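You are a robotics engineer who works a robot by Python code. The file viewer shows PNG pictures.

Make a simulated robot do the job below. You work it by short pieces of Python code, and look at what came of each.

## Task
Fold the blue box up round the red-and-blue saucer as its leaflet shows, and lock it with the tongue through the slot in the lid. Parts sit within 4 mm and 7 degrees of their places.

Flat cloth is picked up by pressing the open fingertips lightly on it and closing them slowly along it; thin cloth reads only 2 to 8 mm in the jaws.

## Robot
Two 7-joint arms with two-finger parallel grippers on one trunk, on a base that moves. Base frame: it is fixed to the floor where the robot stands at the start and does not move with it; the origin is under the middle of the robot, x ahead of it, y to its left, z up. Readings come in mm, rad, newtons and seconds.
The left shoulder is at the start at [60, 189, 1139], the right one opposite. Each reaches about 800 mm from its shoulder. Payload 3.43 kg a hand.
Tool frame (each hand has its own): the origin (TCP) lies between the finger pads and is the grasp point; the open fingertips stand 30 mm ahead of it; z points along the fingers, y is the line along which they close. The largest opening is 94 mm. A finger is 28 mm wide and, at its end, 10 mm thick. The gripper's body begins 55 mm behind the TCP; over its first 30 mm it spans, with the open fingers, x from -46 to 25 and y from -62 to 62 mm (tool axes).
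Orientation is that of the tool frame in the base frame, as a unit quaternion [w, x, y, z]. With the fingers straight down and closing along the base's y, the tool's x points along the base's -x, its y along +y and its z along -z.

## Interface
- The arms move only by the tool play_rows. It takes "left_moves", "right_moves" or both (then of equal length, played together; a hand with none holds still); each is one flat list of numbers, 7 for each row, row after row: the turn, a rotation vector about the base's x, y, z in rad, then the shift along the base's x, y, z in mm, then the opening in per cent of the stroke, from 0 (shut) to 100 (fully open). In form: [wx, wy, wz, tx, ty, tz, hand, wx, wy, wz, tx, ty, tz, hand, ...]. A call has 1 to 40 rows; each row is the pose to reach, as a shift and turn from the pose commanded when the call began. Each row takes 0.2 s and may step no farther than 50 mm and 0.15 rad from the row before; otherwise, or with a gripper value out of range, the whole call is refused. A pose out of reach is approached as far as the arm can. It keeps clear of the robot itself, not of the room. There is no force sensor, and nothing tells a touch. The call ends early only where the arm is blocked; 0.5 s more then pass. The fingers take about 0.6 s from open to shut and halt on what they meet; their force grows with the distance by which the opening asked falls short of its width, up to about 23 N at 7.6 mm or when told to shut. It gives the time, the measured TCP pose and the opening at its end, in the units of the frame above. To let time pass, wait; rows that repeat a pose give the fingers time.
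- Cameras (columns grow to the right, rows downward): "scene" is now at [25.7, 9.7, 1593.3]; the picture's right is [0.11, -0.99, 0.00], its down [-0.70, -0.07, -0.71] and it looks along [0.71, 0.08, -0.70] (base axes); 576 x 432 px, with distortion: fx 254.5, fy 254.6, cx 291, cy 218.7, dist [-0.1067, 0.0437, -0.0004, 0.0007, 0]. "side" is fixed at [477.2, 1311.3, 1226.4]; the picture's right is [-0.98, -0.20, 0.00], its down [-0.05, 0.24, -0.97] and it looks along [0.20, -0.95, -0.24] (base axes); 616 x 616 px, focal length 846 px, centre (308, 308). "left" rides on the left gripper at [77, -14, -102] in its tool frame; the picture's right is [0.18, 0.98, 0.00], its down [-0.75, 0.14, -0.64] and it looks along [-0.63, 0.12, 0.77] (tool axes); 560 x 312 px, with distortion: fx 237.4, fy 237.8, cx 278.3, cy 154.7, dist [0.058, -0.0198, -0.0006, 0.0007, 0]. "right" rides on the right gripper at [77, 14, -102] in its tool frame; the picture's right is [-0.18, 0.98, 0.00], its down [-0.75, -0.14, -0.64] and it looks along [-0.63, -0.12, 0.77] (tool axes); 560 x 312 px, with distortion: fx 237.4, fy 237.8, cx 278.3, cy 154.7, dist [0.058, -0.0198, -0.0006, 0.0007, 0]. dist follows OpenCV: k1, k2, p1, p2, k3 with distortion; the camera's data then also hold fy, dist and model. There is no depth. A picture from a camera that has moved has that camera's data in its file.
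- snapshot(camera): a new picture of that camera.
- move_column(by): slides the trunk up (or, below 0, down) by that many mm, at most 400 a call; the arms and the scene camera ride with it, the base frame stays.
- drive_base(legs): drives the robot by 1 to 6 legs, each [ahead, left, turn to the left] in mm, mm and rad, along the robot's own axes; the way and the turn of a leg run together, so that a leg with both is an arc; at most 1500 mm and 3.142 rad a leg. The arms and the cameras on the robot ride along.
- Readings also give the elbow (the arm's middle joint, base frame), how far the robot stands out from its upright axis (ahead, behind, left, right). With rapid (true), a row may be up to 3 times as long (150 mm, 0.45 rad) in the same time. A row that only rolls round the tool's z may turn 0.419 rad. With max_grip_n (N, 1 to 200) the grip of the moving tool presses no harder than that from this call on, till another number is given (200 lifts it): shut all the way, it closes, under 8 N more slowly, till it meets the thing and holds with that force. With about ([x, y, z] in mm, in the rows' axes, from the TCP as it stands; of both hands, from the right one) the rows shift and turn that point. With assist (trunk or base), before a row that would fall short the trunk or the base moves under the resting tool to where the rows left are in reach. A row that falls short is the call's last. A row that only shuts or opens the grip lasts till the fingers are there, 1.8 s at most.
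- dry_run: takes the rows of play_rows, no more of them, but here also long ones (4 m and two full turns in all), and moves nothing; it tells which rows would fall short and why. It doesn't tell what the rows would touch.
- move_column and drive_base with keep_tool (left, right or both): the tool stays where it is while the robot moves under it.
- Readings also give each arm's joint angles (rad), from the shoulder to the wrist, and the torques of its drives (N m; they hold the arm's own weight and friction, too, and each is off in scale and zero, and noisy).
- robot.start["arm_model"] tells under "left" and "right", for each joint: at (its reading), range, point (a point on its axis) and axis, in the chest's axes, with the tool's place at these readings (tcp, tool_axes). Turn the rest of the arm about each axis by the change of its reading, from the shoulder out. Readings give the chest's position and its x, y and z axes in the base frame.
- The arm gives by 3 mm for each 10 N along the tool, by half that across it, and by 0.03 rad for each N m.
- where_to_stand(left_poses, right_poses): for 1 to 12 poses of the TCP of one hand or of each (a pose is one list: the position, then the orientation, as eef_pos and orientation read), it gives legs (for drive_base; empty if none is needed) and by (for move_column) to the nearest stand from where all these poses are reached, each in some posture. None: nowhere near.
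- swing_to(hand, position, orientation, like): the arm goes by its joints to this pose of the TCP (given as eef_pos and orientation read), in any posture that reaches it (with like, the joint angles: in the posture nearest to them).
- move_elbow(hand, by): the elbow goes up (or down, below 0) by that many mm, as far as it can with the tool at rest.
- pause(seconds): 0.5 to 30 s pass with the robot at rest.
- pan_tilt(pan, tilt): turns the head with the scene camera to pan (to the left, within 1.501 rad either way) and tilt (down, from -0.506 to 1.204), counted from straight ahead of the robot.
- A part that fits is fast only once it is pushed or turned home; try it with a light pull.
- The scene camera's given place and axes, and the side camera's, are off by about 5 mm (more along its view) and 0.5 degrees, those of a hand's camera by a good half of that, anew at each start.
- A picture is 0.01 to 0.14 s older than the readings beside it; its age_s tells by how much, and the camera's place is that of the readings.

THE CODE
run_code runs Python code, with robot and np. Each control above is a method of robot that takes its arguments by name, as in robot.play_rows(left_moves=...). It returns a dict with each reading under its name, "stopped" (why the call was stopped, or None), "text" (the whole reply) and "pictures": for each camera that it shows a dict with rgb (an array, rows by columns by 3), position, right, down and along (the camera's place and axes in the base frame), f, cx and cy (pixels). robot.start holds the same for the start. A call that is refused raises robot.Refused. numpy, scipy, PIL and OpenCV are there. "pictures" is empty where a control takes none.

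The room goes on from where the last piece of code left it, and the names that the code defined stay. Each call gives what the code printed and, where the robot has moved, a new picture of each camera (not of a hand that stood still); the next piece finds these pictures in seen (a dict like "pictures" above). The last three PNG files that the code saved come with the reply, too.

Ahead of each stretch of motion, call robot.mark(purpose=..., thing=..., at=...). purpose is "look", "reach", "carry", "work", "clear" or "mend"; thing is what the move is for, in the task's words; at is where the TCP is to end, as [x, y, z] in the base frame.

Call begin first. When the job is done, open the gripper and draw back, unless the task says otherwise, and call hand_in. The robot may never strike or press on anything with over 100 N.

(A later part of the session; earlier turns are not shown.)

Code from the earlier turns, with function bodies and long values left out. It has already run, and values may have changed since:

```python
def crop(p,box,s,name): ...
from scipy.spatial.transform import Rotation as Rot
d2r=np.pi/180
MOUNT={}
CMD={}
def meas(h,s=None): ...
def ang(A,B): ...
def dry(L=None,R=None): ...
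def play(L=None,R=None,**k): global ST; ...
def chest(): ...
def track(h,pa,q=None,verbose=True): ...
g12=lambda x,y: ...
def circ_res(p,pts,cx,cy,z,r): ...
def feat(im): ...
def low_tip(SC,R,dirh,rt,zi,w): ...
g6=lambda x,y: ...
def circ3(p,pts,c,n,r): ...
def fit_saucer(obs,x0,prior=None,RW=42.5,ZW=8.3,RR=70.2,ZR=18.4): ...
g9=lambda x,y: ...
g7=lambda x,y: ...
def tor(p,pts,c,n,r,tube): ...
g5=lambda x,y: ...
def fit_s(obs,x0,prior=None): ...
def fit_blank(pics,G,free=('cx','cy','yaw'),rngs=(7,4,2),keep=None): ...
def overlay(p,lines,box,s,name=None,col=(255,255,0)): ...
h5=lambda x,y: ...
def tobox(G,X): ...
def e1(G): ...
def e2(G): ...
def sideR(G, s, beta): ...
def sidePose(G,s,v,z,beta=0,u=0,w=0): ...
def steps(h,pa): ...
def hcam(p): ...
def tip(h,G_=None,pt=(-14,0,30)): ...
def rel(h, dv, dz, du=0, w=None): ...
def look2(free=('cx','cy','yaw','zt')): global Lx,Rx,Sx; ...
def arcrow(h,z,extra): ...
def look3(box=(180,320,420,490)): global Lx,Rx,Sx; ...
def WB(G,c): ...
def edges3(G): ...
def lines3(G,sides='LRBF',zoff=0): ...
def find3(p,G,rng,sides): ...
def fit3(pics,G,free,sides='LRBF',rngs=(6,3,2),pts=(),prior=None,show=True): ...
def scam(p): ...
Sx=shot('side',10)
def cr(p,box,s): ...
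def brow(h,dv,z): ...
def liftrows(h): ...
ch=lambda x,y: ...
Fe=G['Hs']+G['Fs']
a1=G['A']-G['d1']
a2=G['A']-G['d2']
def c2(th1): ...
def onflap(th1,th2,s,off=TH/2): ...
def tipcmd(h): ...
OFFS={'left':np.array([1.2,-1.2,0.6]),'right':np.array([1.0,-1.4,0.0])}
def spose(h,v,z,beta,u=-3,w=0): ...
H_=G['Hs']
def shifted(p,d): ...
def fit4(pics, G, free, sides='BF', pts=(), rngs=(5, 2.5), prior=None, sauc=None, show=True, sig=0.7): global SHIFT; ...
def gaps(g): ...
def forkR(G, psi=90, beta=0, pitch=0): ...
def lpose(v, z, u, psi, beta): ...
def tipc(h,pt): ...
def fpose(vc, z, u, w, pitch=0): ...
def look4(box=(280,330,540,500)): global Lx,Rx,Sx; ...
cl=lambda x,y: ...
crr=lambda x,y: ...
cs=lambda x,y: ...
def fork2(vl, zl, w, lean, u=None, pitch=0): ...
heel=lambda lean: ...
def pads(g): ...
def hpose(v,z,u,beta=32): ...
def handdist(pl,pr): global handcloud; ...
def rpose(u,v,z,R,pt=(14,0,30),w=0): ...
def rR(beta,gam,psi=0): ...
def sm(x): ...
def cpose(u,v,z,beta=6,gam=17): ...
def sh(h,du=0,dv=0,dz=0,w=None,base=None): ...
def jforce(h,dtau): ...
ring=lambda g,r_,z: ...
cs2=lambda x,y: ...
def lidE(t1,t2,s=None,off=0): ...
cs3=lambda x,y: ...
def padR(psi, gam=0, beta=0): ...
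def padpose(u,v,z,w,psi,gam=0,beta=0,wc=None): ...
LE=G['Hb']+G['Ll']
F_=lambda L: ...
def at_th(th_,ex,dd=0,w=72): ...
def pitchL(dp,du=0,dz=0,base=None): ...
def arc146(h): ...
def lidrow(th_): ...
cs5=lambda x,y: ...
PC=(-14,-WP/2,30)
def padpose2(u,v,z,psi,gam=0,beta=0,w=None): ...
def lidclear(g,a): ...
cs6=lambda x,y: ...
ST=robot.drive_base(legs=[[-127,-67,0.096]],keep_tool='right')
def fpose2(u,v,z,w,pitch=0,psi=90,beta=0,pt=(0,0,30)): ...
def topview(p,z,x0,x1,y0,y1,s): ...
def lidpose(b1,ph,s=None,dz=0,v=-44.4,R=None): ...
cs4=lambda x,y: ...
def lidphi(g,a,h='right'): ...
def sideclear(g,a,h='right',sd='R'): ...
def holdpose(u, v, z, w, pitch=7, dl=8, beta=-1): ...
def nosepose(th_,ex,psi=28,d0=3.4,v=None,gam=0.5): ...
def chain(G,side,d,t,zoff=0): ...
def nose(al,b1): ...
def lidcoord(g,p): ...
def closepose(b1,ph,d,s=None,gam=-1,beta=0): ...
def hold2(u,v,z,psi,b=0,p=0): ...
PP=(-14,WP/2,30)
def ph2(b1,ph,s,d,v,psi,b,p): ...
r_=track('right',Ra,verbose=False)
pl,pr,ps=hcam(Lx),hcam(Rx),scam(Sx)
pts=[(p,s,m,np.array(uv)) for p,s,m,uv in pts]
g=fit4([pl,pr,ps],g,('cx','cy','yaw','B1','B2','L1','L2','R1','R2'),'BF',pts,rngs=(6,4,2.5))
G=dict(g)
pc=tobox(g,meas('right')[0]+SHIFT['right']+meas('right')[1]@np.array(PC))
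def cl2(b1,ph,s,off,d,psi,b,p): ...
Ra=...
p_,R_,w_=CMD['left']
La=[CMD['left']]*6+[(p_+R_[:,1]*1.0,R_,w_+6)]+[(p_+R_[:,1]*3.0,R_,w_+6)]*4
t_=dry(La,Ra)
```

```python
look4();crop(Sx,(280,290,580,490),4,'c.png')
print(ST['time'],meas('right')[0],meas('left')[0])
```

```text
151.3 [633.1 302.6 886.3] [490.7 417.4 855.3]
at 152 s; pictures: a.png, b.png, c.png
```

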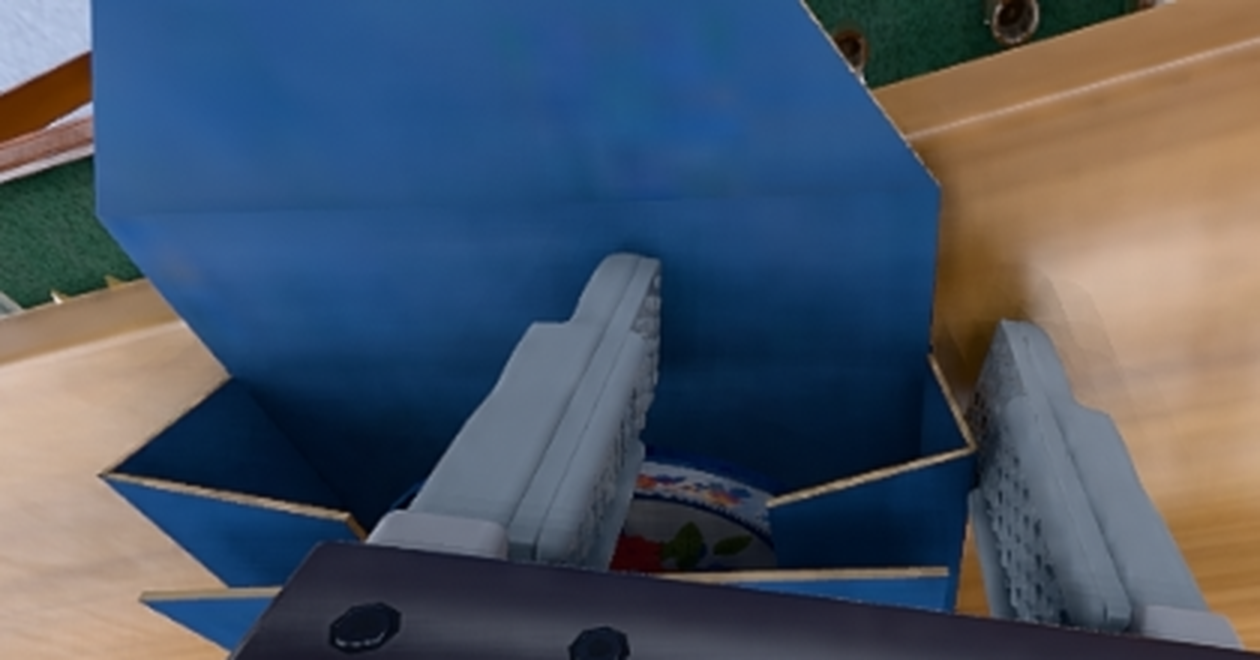

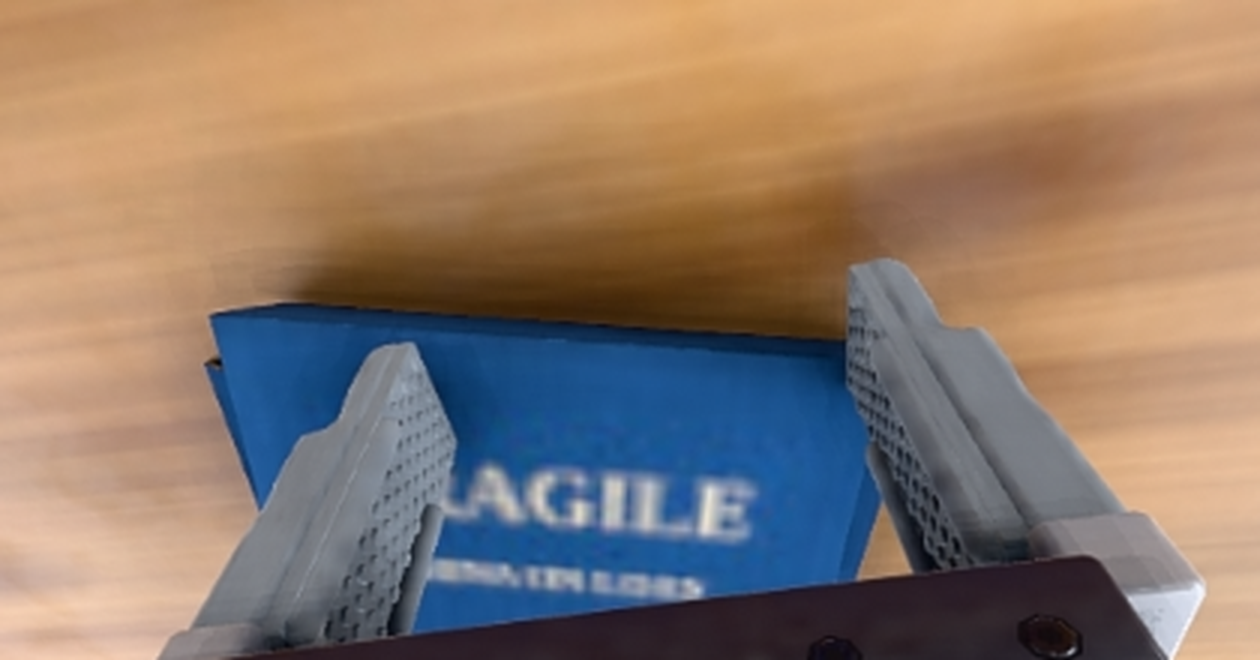

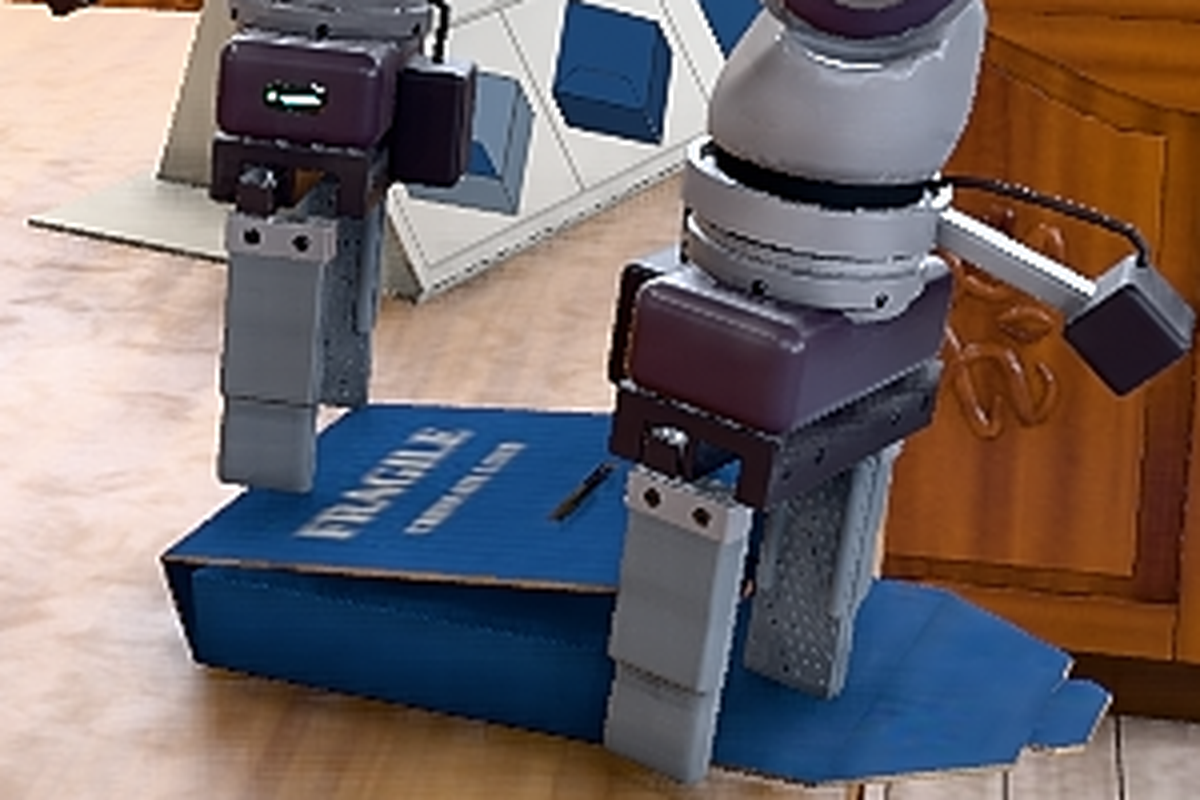

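```python
ST2=robot.snapshot(camera='side');print(ST2['text'][:600])
pl,pr,ps=hcam(Lx),hcam(Rx),scam(Sx)
pts=[(ps,'B',(G['Hb'],G['Wb']),cs4(162,557)),(ps,'B',(0.01,G['Wb']),cs4(194,659)),
     (pr,'B',(G['Hb'],G['Wb']),crr(211,314)),(pr,'B',(0.01,G['Wb']),crr(283,304)),(pr,'L',(H_,a1),crr(206,364)),
     (pl,'R',(H_,-a1),cl(103,475)),(pl,'R',(Fe,-a2),cl(348,516)),(pl,'L',(H_,-a1),cl(971,449)),(pl,'L',(Fe,-a2),cl(767,503)),(pl,'B',(LE,-G['Wb']),cl(141,596)),(pl,'B',(LE,G['Wb']),cl(947,571)),
     (pl,'F',(G['Hf'],-G['Wf']),cl(97,214)),(pl,'F',(G['Hf'],G['Wf']),cl(941,186))]
pts=[(p,s,m,np.array(uv)) for p,s,m,uv in pts]
g=dict(G,B1=70,B2=103,R1=72,R2=103,L1=78,L2=98)
g=fit4([pl,pr,ps],g,('cx','cy','yaw','B1','B2','L1','L2','R1','R2'),'BF',pts,rngs=(6,4,2.5))
for s in 'LR': print(s,np.round(chain(g,s,H_,a1),1),np.round(chain(g,s,Fe,a2),1))
G=dict(g)
pc=tobox(g,meas('right')[0]+SHIFT['right']+meas('right')[1]@np.array(PC));pp_=tobox(g,meas('right')[0]+SHIFT['right']+meas('right')[1]@np.array(PP))
print(np.round(chain(g,'B',g['Hb'],0),1),lidE(g['B1'],g['B2']),'PC',tipc('right',PC),pc,lidcoord(g,pc),'PP',tipc('right',PP),pp_,lidcoord(g,pp_))
overlay(ps,lines3(g),(280,290,580,490),4,'c.png')
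crop(Sx,(320,370,390,430),14,'a.png')
```

```text
taken
cx=557.4±0.4 cy=345.1±0.7 yaw=-0.2522±0.002 B1=69.5±0.6 B2=104.0±0.6 L1=79.3±0.5 L2=99.6±0.9 R1=73.4±0.8 R2=104.5±1.1 [27, 20, 65] rms 0.74 shifts [ 1.7 -1.4 -1.2 -2.2  2.7 -3.8  0.  -0.   0.3]
point residuals [(-0.7, -0.2), (-0.0, 0.1), (-1.5, 0.9), (0.5, 0.3), (-0.4, 1.2), (0.1, 0.2), (-0.1, -0.1), (0.3, 1.0), (-0.4, -0.0), (-0.1, 0.5), (0.4, 0.8), (0.7, -0.1), (-0.4, -0.2)]
L [73.  80.2 30.5] [61.1 40.3 31.2]
R [ 73.  -83.2  29.7] [ 61.1 -43.3  31.3]
[86.2  0.  31.1] [-58.74852857  47.59980548] PC [57.93165908 19.21669153 29.25506941] [59.11277386 22.0610219  34.40232583] (np.float64(27.3), np.float64(0.2)) PP [ 75.81524983 -66.60494212  21.58536405] [ 77.92667041 -63.70218975  28.51090628] (np.float64(7.9), np.float64(-3.5))
at 152 s; pictures: c.png, a.png
```

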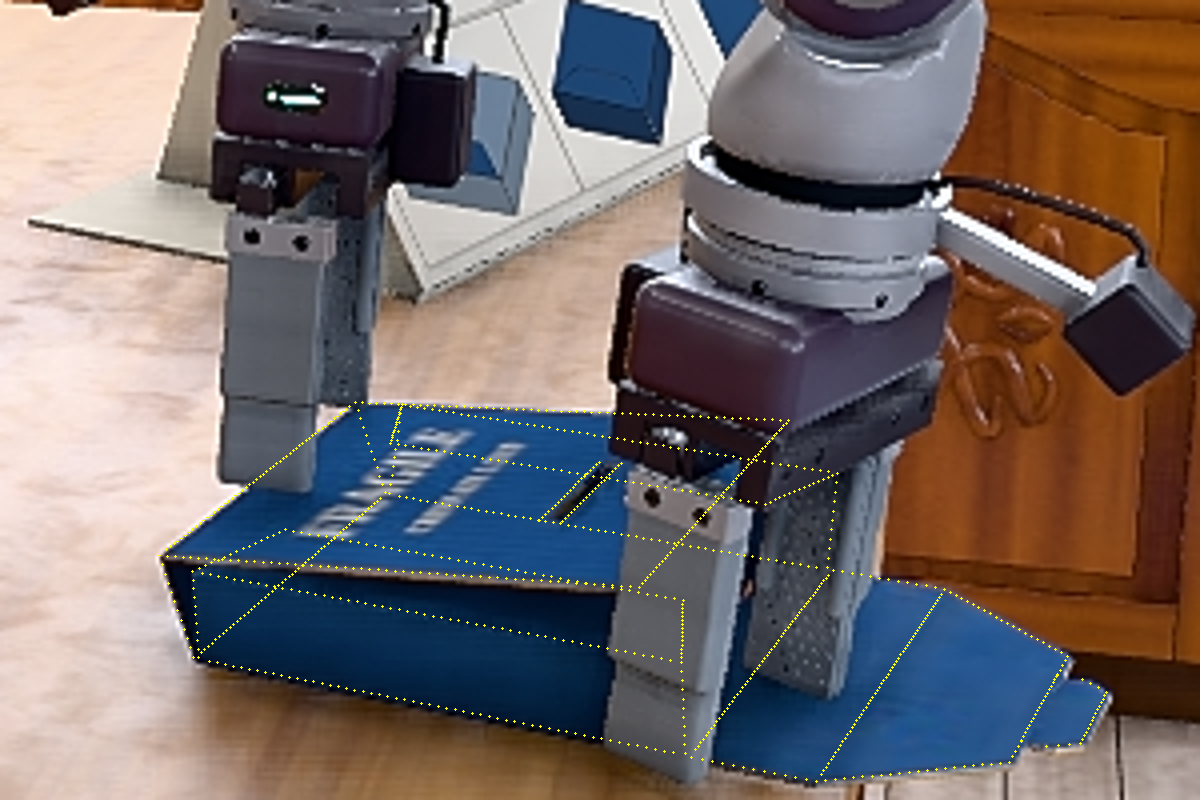

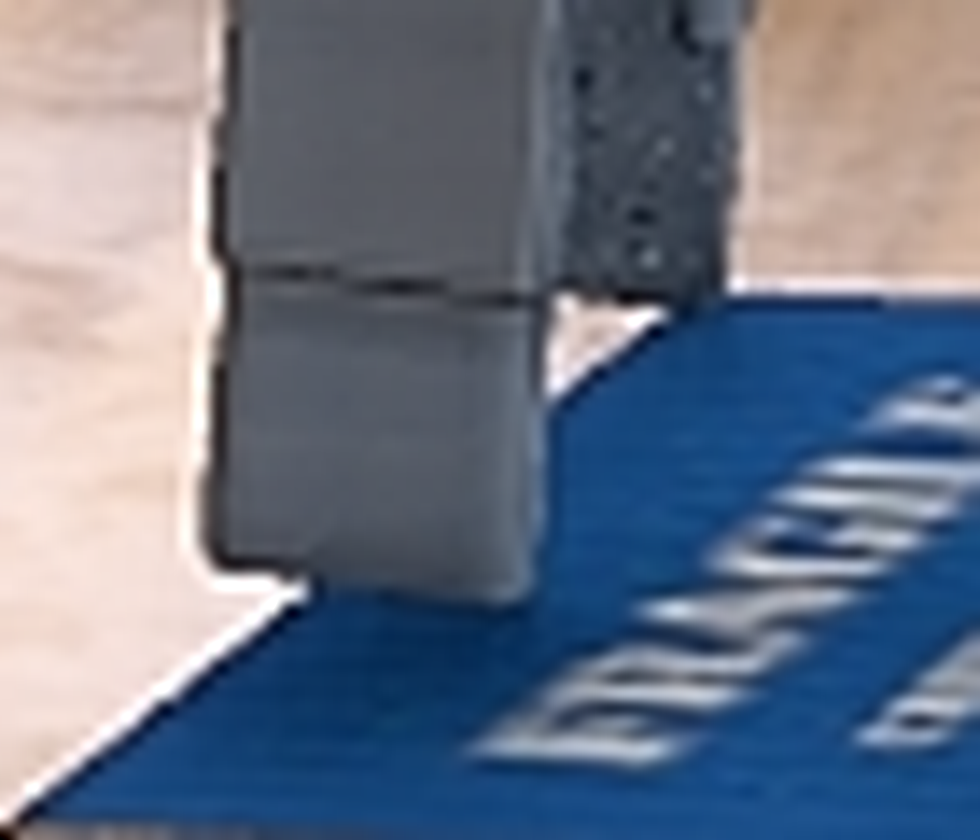

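```python
print({k:(np.round(v,3) if not isinstance(v,str) else v) for k,v in MOUNT['right'].items() if k in('position','right','down','along')})
print([k for k in ST2.keys()])
def campose(p):
    m=MOUNT[p['hand']];A_=np.array([p[k] for k in('right','down','along')],float).T;B_=np.array([m[k] for k in('right','down','along')],float).T
    U_,_,V_=np.linalg.svd(A_@B_.T);R_=U_@V_;return np.array(p['position'])-R_@np.array(m['position']),R_
for p in(Lx,Rx):
    t_,R_=campose(p);print(p['hand'],t_.round(1),p['tcp'],(Rot.from_matrix(R_@p['Rt'].T).as_rotvec()/d2r).round(2),'vs cmd',(t_-CMD[p['hand']][0]).round(1),(Rot.from_matrix(R_@CMD[p['hand']][1].T).as_rotvec()/d2r).round(2))
```

```text
{'position': array([  76.685,   15.205, -101.197]), 'right': array([-0.184,  0.983, -0.001]), 'down': array([-0.753, -0.142, -0.643]), 'along': array([-0.632, -0.118,  0.766])}
['stopped', 'text', 'taken', 'pictures']
left [490.3 417.7 853. ] [490.7 417.4 855.3] [ 0.06 -0.02 -0.11] vs cmd [-0.3 -1.2  4.1] [-0.31  0.62 -0.32]
right [633.  304.5 886.6] [633.1 302.6 886.3] [0.12 0.11 0.11] vs cmd [ 3.9  2.2 10.5] [-1.08 -0.87  0.64]
at 152 s; pictures: none, as the robot has not moved
```

```python
OFFS['right']=np.array([-0.3,0.8,-0.2])
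Ra=[hold2(u,v,z,ps_,b,p) for u,v,z,ps_,b,p in((59,20.3,32.3,102,3.5,-2),(60.3,20.6,34.2,102.3,1,-2.5),(60.5,20.8,34.4,106,1,-4),(60.5,20.8,34.4,110,1.7,-6),(60.5,20.8,34.3,110.5,5.5,-7),(60.5,20.8,34.2,110.5,8.5,-7.5))]
t_=dry(None,Ra);print(t_,steps('right',Ra),handdist([CMD['left']],Ra))
r_=track('right',Ra,verbose=False);print([q[0][5:].round(2) for q in r_]);print([tobox(G,a[0]+a[1]@np.array(PP)).round(1) for a in Ra])
for args in((50,20.8,31,110,7.5,-5),(46,20.8,29,110,6,0),(46,20.8,29,110,5,0.5)): print(args,track('right',[hold2(*args)],verbose=False)[0][0].round(2))
if 'every row is in reach' in t_ and steps('right',Ra)[1]<0.15 and r_[-1][0][6]>-2.995:
    robot.mark(purpose='mend',thing='back wall of the blue box',at=Ra[-1][0].round().tolist())
    play(None,Ra)
    print('corner',tip('right',G,PC),tipc('right',PC),'other',tip('right',G,PP))
    look4();crop(Sx,(280,290,580,490),4,'c.png')
```

```text
every row is in reach (np.float64(4.785682702092108), np.float64(0.07827012416256289)) [91. 90. 90. 91. 93. 95.]
[array([ 0.83, -2.76]), array([ 0.86, -2.71]), array([ 0.82, -2.76]), array([ 0.76, -2.84]), array([ 0.69, -2.94]), array([ 0.75, -3.  ])]
[array([ 77.6, -66.4,  27.1]), array([ 79.3, -66.2,  32.9]), array([ 85.1, -64.6,  33.1]), array([ 90.9, -62.7,  32. ]), array([ 91.5, -62. ,  26.1]), array([ 91.3, -61.5,  21.4])]
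(50, 20.8, 31, 110, 7.5, -5) [-0.31  1.04  0.27  1.02  0.16  0.7  -2.99]
(46, 20.8, 29, 110, 6, 0) [-0.32  1.13  0.2   0.93  0.13  0.86 -2.96]
(46, 20.8, 29, 110, 5, 0.5) [-0.32  1.14  0.19  0.91  0.11  0.89 -2.94]
at 152 s; pictures: scene, side
```

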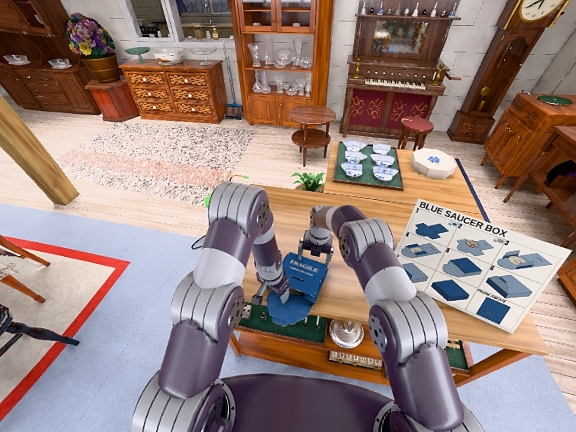

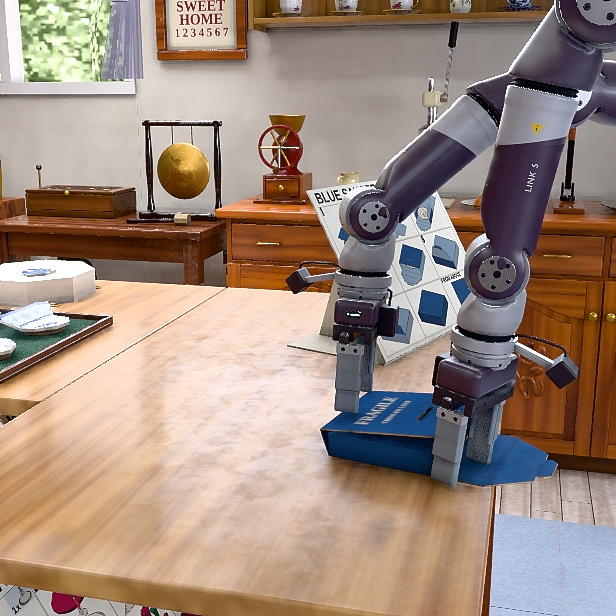

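```python
Ra=[hold2(u,v,z,ps_,b,p) for u,v,z,ps_,b,p in((59,20.3,32.3,102,3.5,-2),(60.3,20.6,34.2,102.3,1,-2.5),(60.8,20.8,34.4,106,1,-4),(61.3,20.8,34.4,109.3,1.7,-5),(61.5,20.8,34.3,109.5,5.2,-5.5),(61.5,20.8,34.2,109.3,7.8,-6))]
t_=dry(None,Ra);print(t_,steps('right',Ra))
r_=track('right',Ra,verbose=False);print([q[0][5:].round(3) for q in r_]);print([tobox(G,a[0]+a[1]@np.array(PP)).round(1) for a in Ra])
if 'every row is in reach' in t_ and steps('right',Ra)[1]<0.15 and r_[-1][0][6]>-2.995:
    robot.mark(purpose='mend',thing='back wall of the blue box',at=Ra[-1][0].round().tolist())
    play(None,Ra)
    print('corner',tip('right',G,PC),tipc('right',PC),'other',tip('right',G,PP))
    look4();crop(Sx,(280,290,580,490),4,'c.png')
```

```text
every row is in reach (np.float64(4.785682702092108), np.float64(0.06925570396989024))
[array([ 0.825, -2.758]), array([ 0.856, -2.707]), array([ 0.822, -2.763]), array([ 0.793, -2.835]), array([ 0.742, -2.921]), array([ 0.703, -2.986])]
[array([ 77.6, -66.4,  27.1]), array([ 79.3, -66.2,  32.9]), array([ 85.4, -64.6,  33.1]), array([ 90.7, -63. ,  32. ]), array([ 91.1, -62.6,  26.5]), array([ 90.6, -62.3,  22.5])]
right t 153.4 pos [636.1 302.8 880.9] err [-0.9  0.5  1.1] rot err deg [0.33 0.15 0.19] w 88.3 q [-0.295, 1.04, 0.257, 1.014, 0.171, 0.702, -2.998] tau [0.62, -16.86, -8.33, -3.71, -0.15, 0.24, -0.09]
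corner [60.55808986 20.29067377 35.7657672 ] [61.8 20.  34.4] other [ 89.59952761 -61.84011116  23.31068553]
at 153 s; pictures: scene, right, side, a.png, b.png, c.png
```

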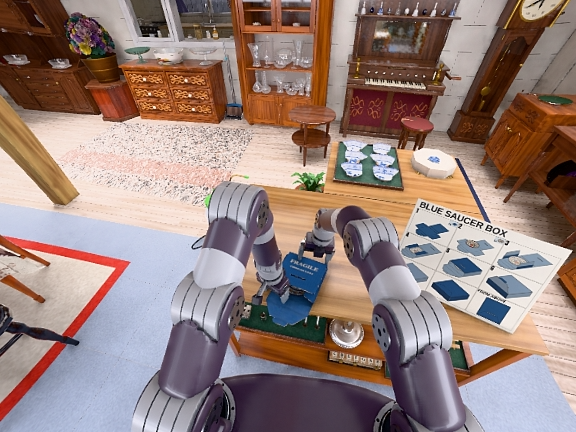

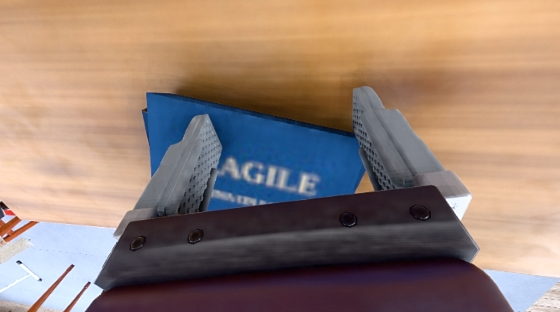

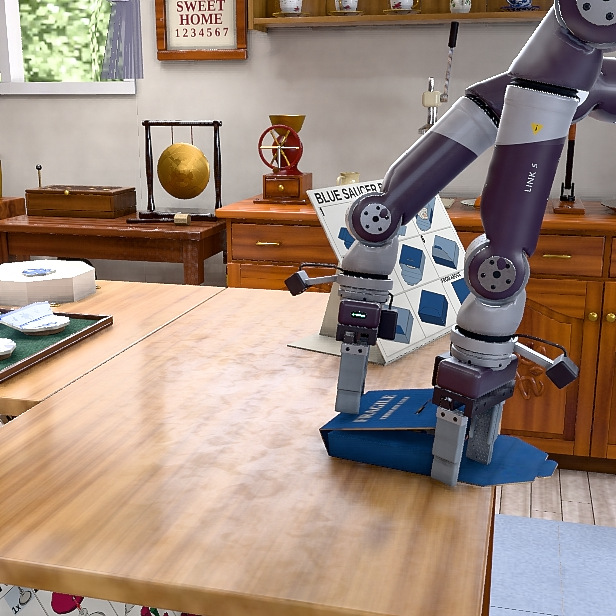

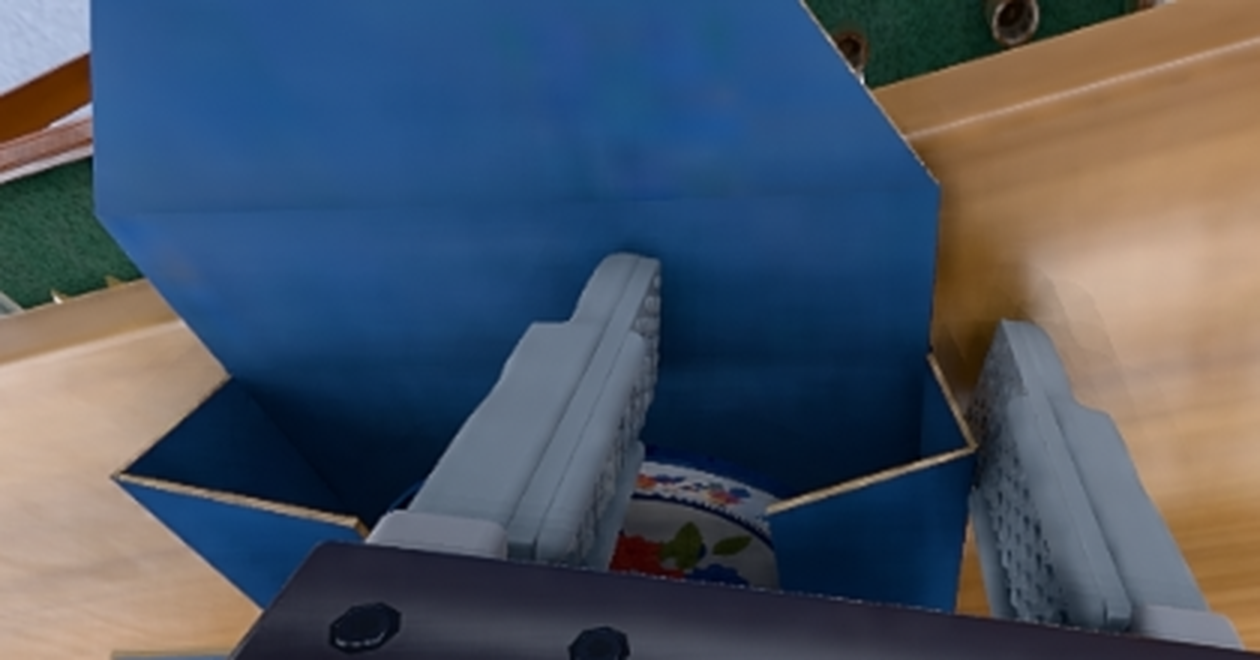

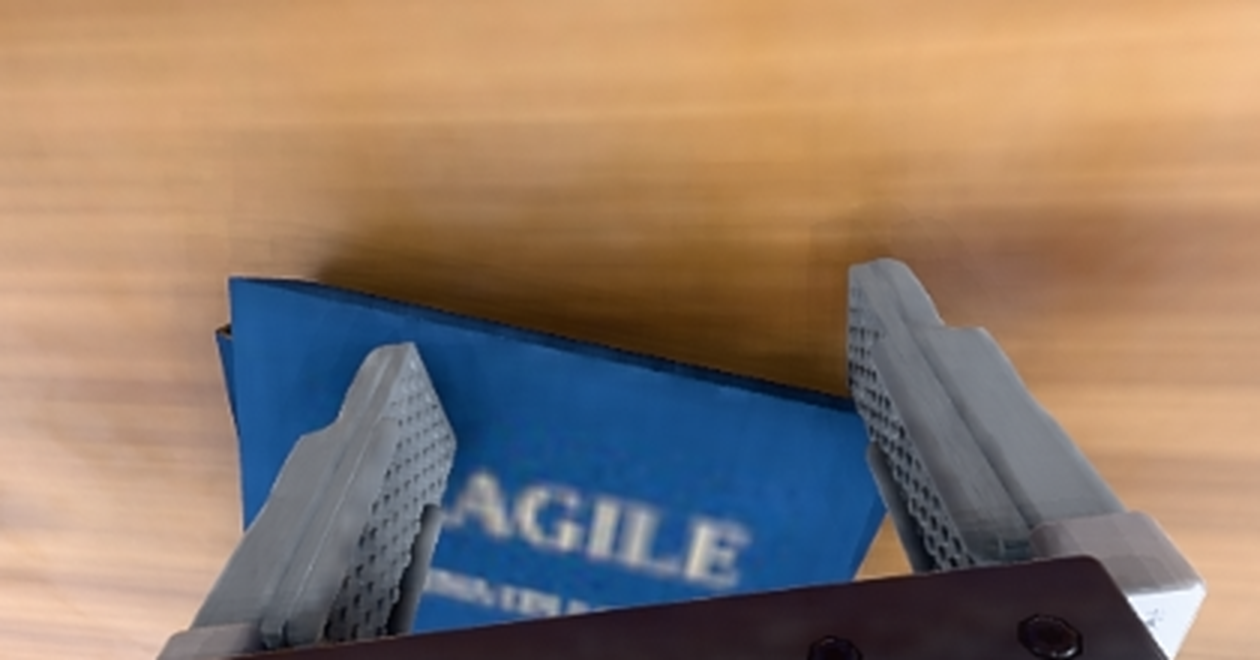

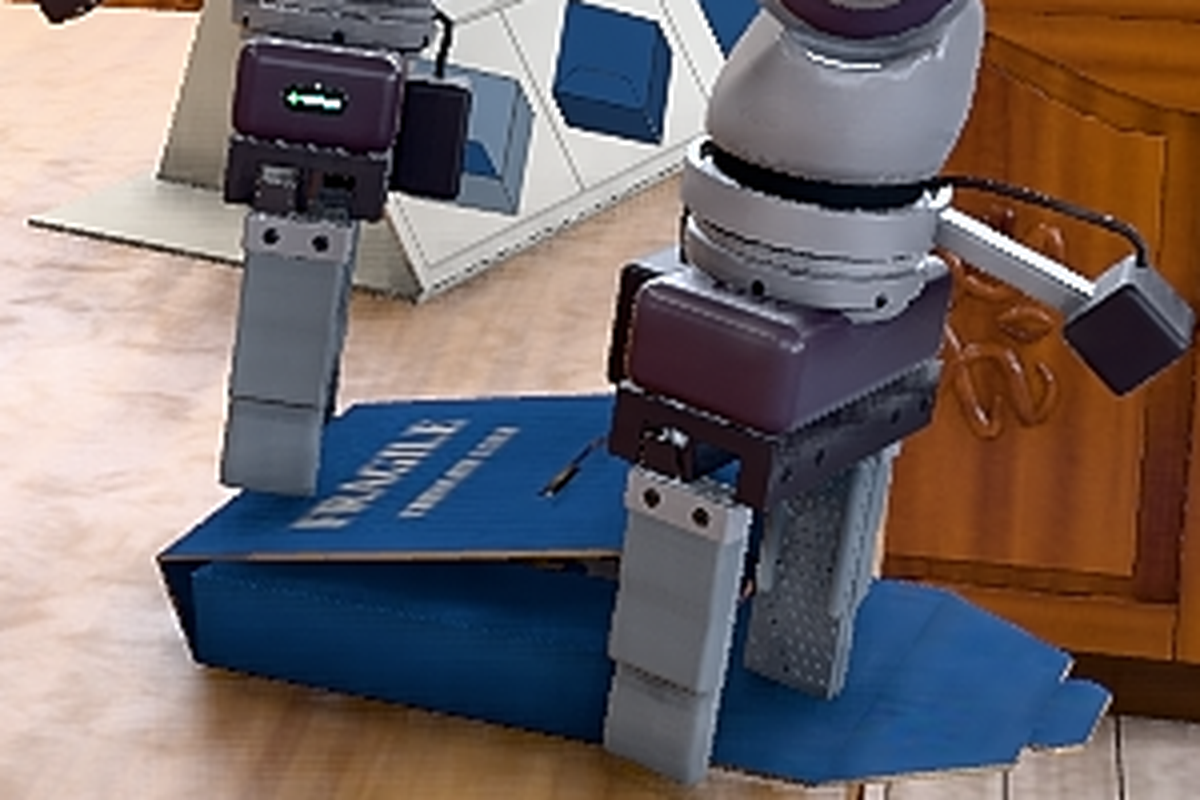

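```python
OFFS['right']=np.array([0,0,0.])
Ra=[hold2(u,20.0,z,ps_,b,p) for u,z,ps_,b,p in((60,34.3,109.2,7.7,-5.6),(57,34.2,109,7.4,-4.8),(53.5,33.8,109,7,-3.8),(50.3,33.1,109,6.6,-2.6),(48,32.2,109,6.2,-1.5),(46.8,31.2,109,5.8,-0.7),(46.5,30.5,109,5.5,-0.5))]
t_=dry(None,Ra);print(t_,steps('right',Ra))
r_=track('right',Ra,verbose=False);print([q[0][5:].round(3) for q in r_]);print([tobox(G,a[0]+a[1]@np.array(PP)).round(1) for a in Ra])
if 'every row is in reach' in t_:
    robot.mark(purpose='work',thing='back wall and lid of the blue box',at=Ra[-1][0].round().tolist())
    play(None,Ra)
    print('corner',tip('right',G,PC),tipc('right',PC),'other',tip('right',G,PP))
    look4();look4();crop(Sx,(280,290,580,490),4,'c.png')
```

```text
every row is in reach (np.float64(3.088455050940969), np.float64(0.022076822462533632))
[array([ 0.708, -2.981]), array([ 0.725, -2.97 ]), array([ 0.748, -2.96 ]), array([ 0.779, -2.951]), array([ 0.81 , -2.943]), array([ 0.835, -2.935]), array([ 0.843, -2.928])]
[array([ 88.7, -62.4,  22.5]), array([ 85.4, -62.5,  22.9]), array([ 81.9, -62.6,  23.1]), array([ 78.8, -62.7,  23. ]), array([ 76.5, -62.7,  22.7]), array([ 75.3, -62.8,  22.3]), array([ 75. , -62.8,  22.1])]
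right t 155.1 pos [625.2 306.6 878.3] err [ 0.4 -0.8  1.6] rot err deg [ 0.35 -0.4   0.16] w 87.8 q [-0.318, 1.093, 0.215, 0.962, 0.124, 0.833, -2.937] tau [-0.83, -15.05, -6.68, -2.6, 0.38, 0.28, 0.04]
corner [47.11872779 19.41400048 32.28797107] [46.5 20.  30.5] other [ 75.91446882 -63.26237855  23.3760887 ]
at 155 s; pictures: scene, right, side, a.png, b.png, c.png
```

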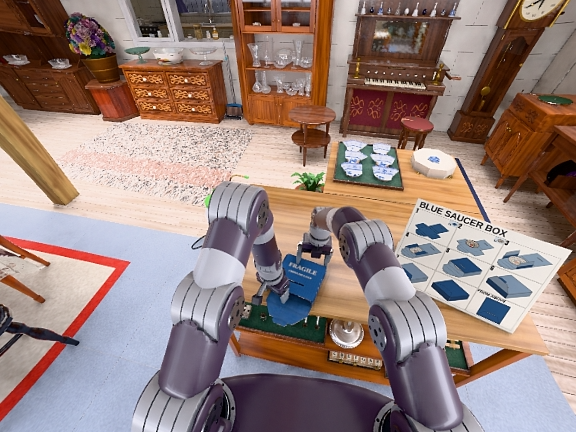

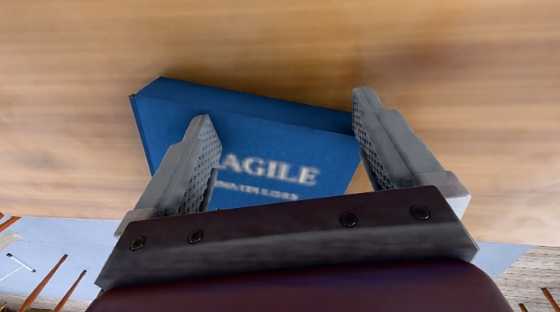

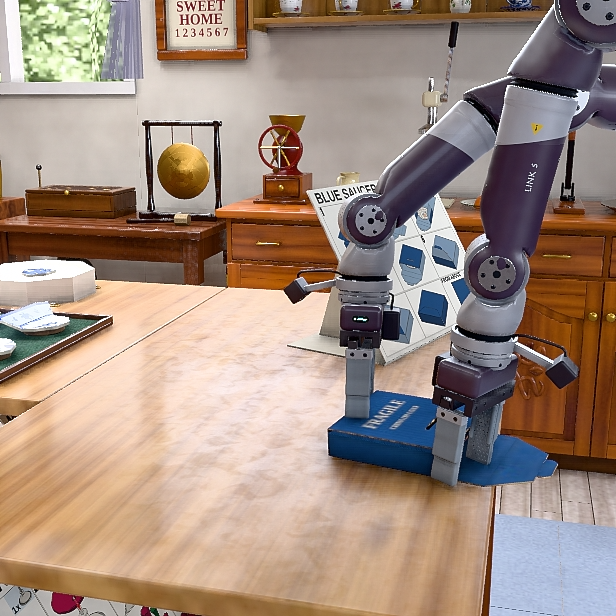

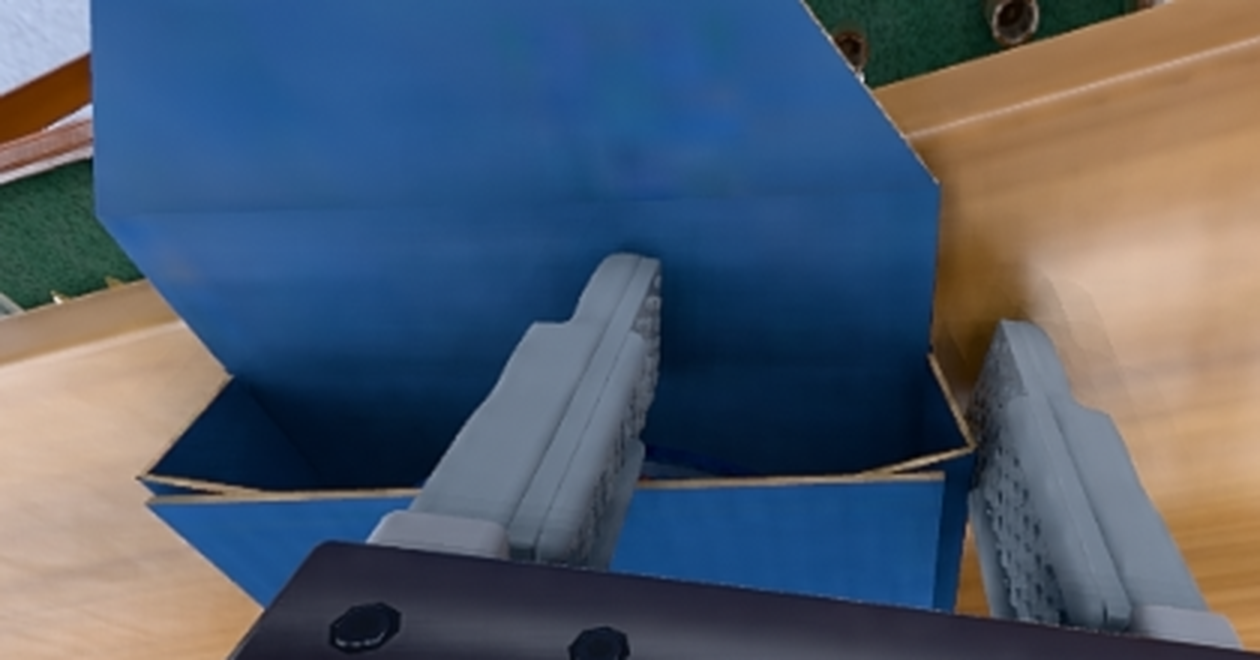

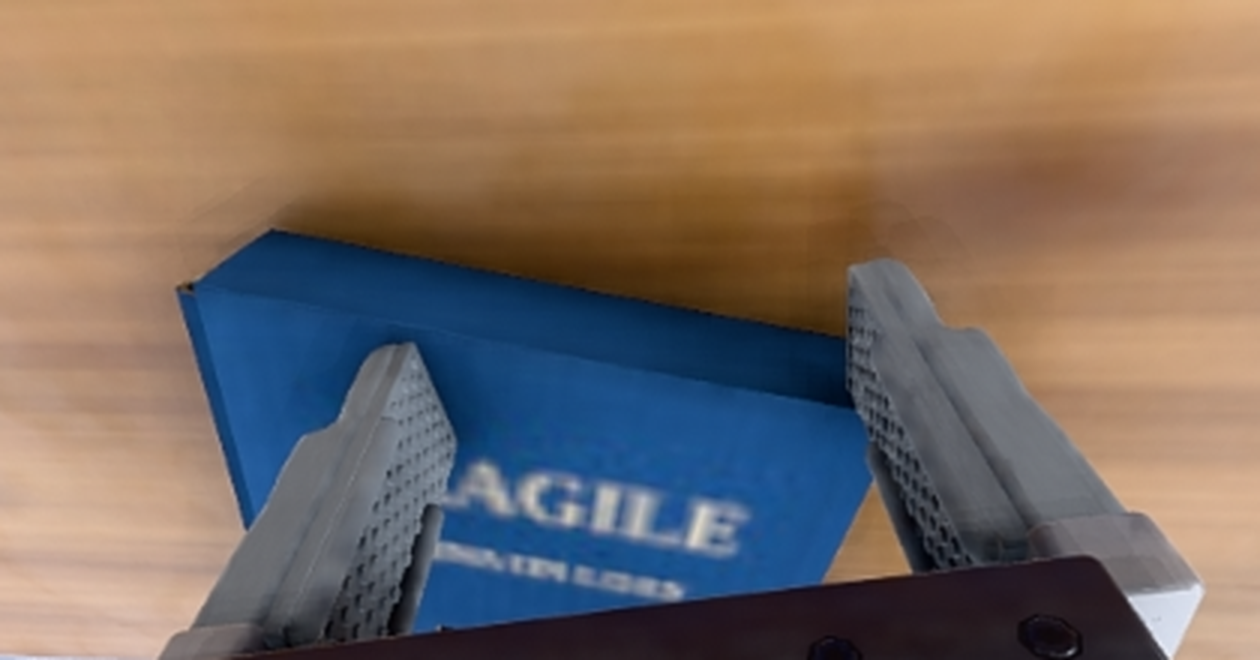

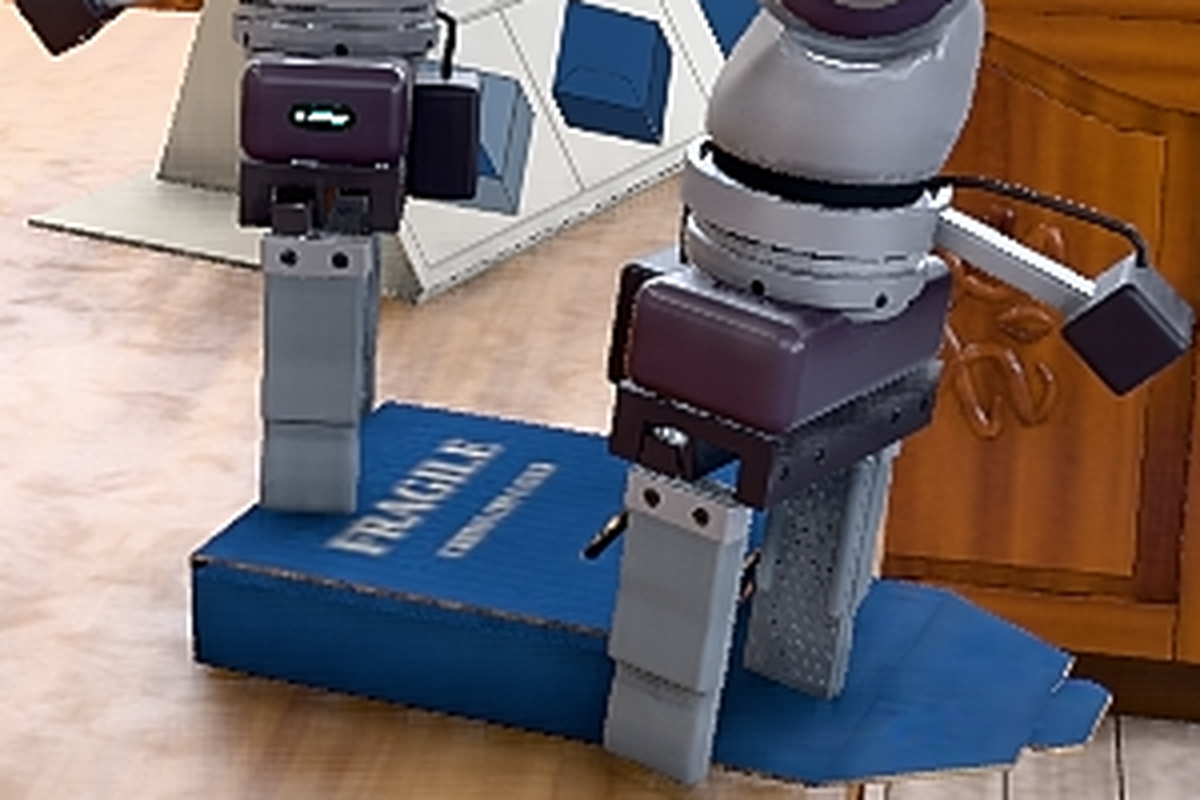

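```python
pl,pr,ps=hcam(Lx),hcam(Rx),scam(Sx)
pts=[(ps,'B',(G['Hb'],G['Wb']),cs4(193,556)),(ps,'B',(0.01,G['Wb']),cs4(194,659)),
     (pr,'B',(G['Hb'],G['Wb']),crr(195,286)),(pr,'B',(0.01,G['Wb']),crr(273,230)),(pr,'L',(H_,a1),crr(178,290)),
     (pl,'R',(H_,-a1),cl(140,479)),(pl,'L',(H_,-a1),cl(971,449)),(pl,'B',(LE,-G['Wb']),cl(148,502)),(pl,'B',(LE,G['Wb']),cl(943,475)),
     (pl,'F',(G['Hf'],-G['Wf']),cl(97,216)),(pl,'F',(G['Hf'],G['Wf']),cl(940,184))]
pts=[(p,s,m,np.array(uv)) for p,s,m,uv in pts]
g=dict(G,B1=89,B2=91,R1=83,R2=100,L1=78,L2=104)
g=fit4([pl,pr,ps],g,('cx','cy','yaw','B1','B2','L1','R1'),'BF',pts,rngs=(5,2.5))
G=dict(g)
pc=tobox(g,meas('right')[0]+SHIFT['right']+meas('right')[1]@np.array(PC));pp_=tobox(g,meas('right')[0]+SHIFT['right']+meas('right')[1]@np.array(PP))
print(np.round(chain(g,'B',g['Hb'],0),1),lidE(g['B1'],g['B2']),'PC',tipc('right',PC),pc,lidcoord(g,pc),'PP',tipc('right',PP),pp_)
overlay(ps,lines3(g),(280,290,580,490),4,'c.png')
overlay(shifted(pl,SHIFT['left']),lines3(g),(0,0,420,220),3,'a.png')
for y in(250,300,350,400,450):
    print('table edge',tobox(G,[452.5+0.043*(y-290),y,820.4]).round(1))
print(ST['left_joint angles'],ST['left_elbow'],ST['robot x, y, heading'],robot.start['arm_model']['left']['range'])
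```

```text
cx=557.0±0.4 cy=345.9±0.5 yaw=-0.2528±0.002 B1=87.7±0.5 B2=92.2±0.6 L1=80.3±0.8 R1=88.4±0.8 [25, 27, 68] rms 0.71 shifts [ 1.4 -0.4 -1.  -0.1  0.   0.2 -0.1  0.   0.1]
point residuals [(-0.6, -0.0), (0.0, 0.2), (-3.5, 0.9), (-3.3, 0.8), (-2.0, 0.9), (0.0, 0.5), (-0.6, 0.8), (-0.2, -0.0), (0.3, 0.2), (0.4, -0.5), (-0.3, 0.1)]
[76.2  0.  33.1] [-69.67941888  33.464047  ] PC [47.01944822 19.30565465 30.5       ] [47.5521556  18.7205875  32.46363219] (np.float64(28.7), np.float64(-0.7)) PP [ 75.58790893 -63.4995596   22.06557378] [ 76.39816971 -63.93826456  23.55174982]
table edge [ -78.9 -119.5    0. ]
table edge [-89.3 -70.5   0. ]
table edge [-99.7 -21.6   0. ]
table edge [-110.2   27.4    0. ]
table edge [-120.6   76.3    0. ]
[-0.185, 0.988, -0.133, 2.08, 0.161, 0.091, -0.508] [377.2, 436.1, 1316.7] [56.9, 280.4, 0.053] [[-2.25147, 2.25147], [-0.31416, 2.70526], [-0.45379, 1.65806], [0.03491, 2.56563], [-2.86234, 2.86234], [-2.00713, 0.95993], [-3.00197, 3.00197]]
at 155 s; pictures: c.png, a.png
```

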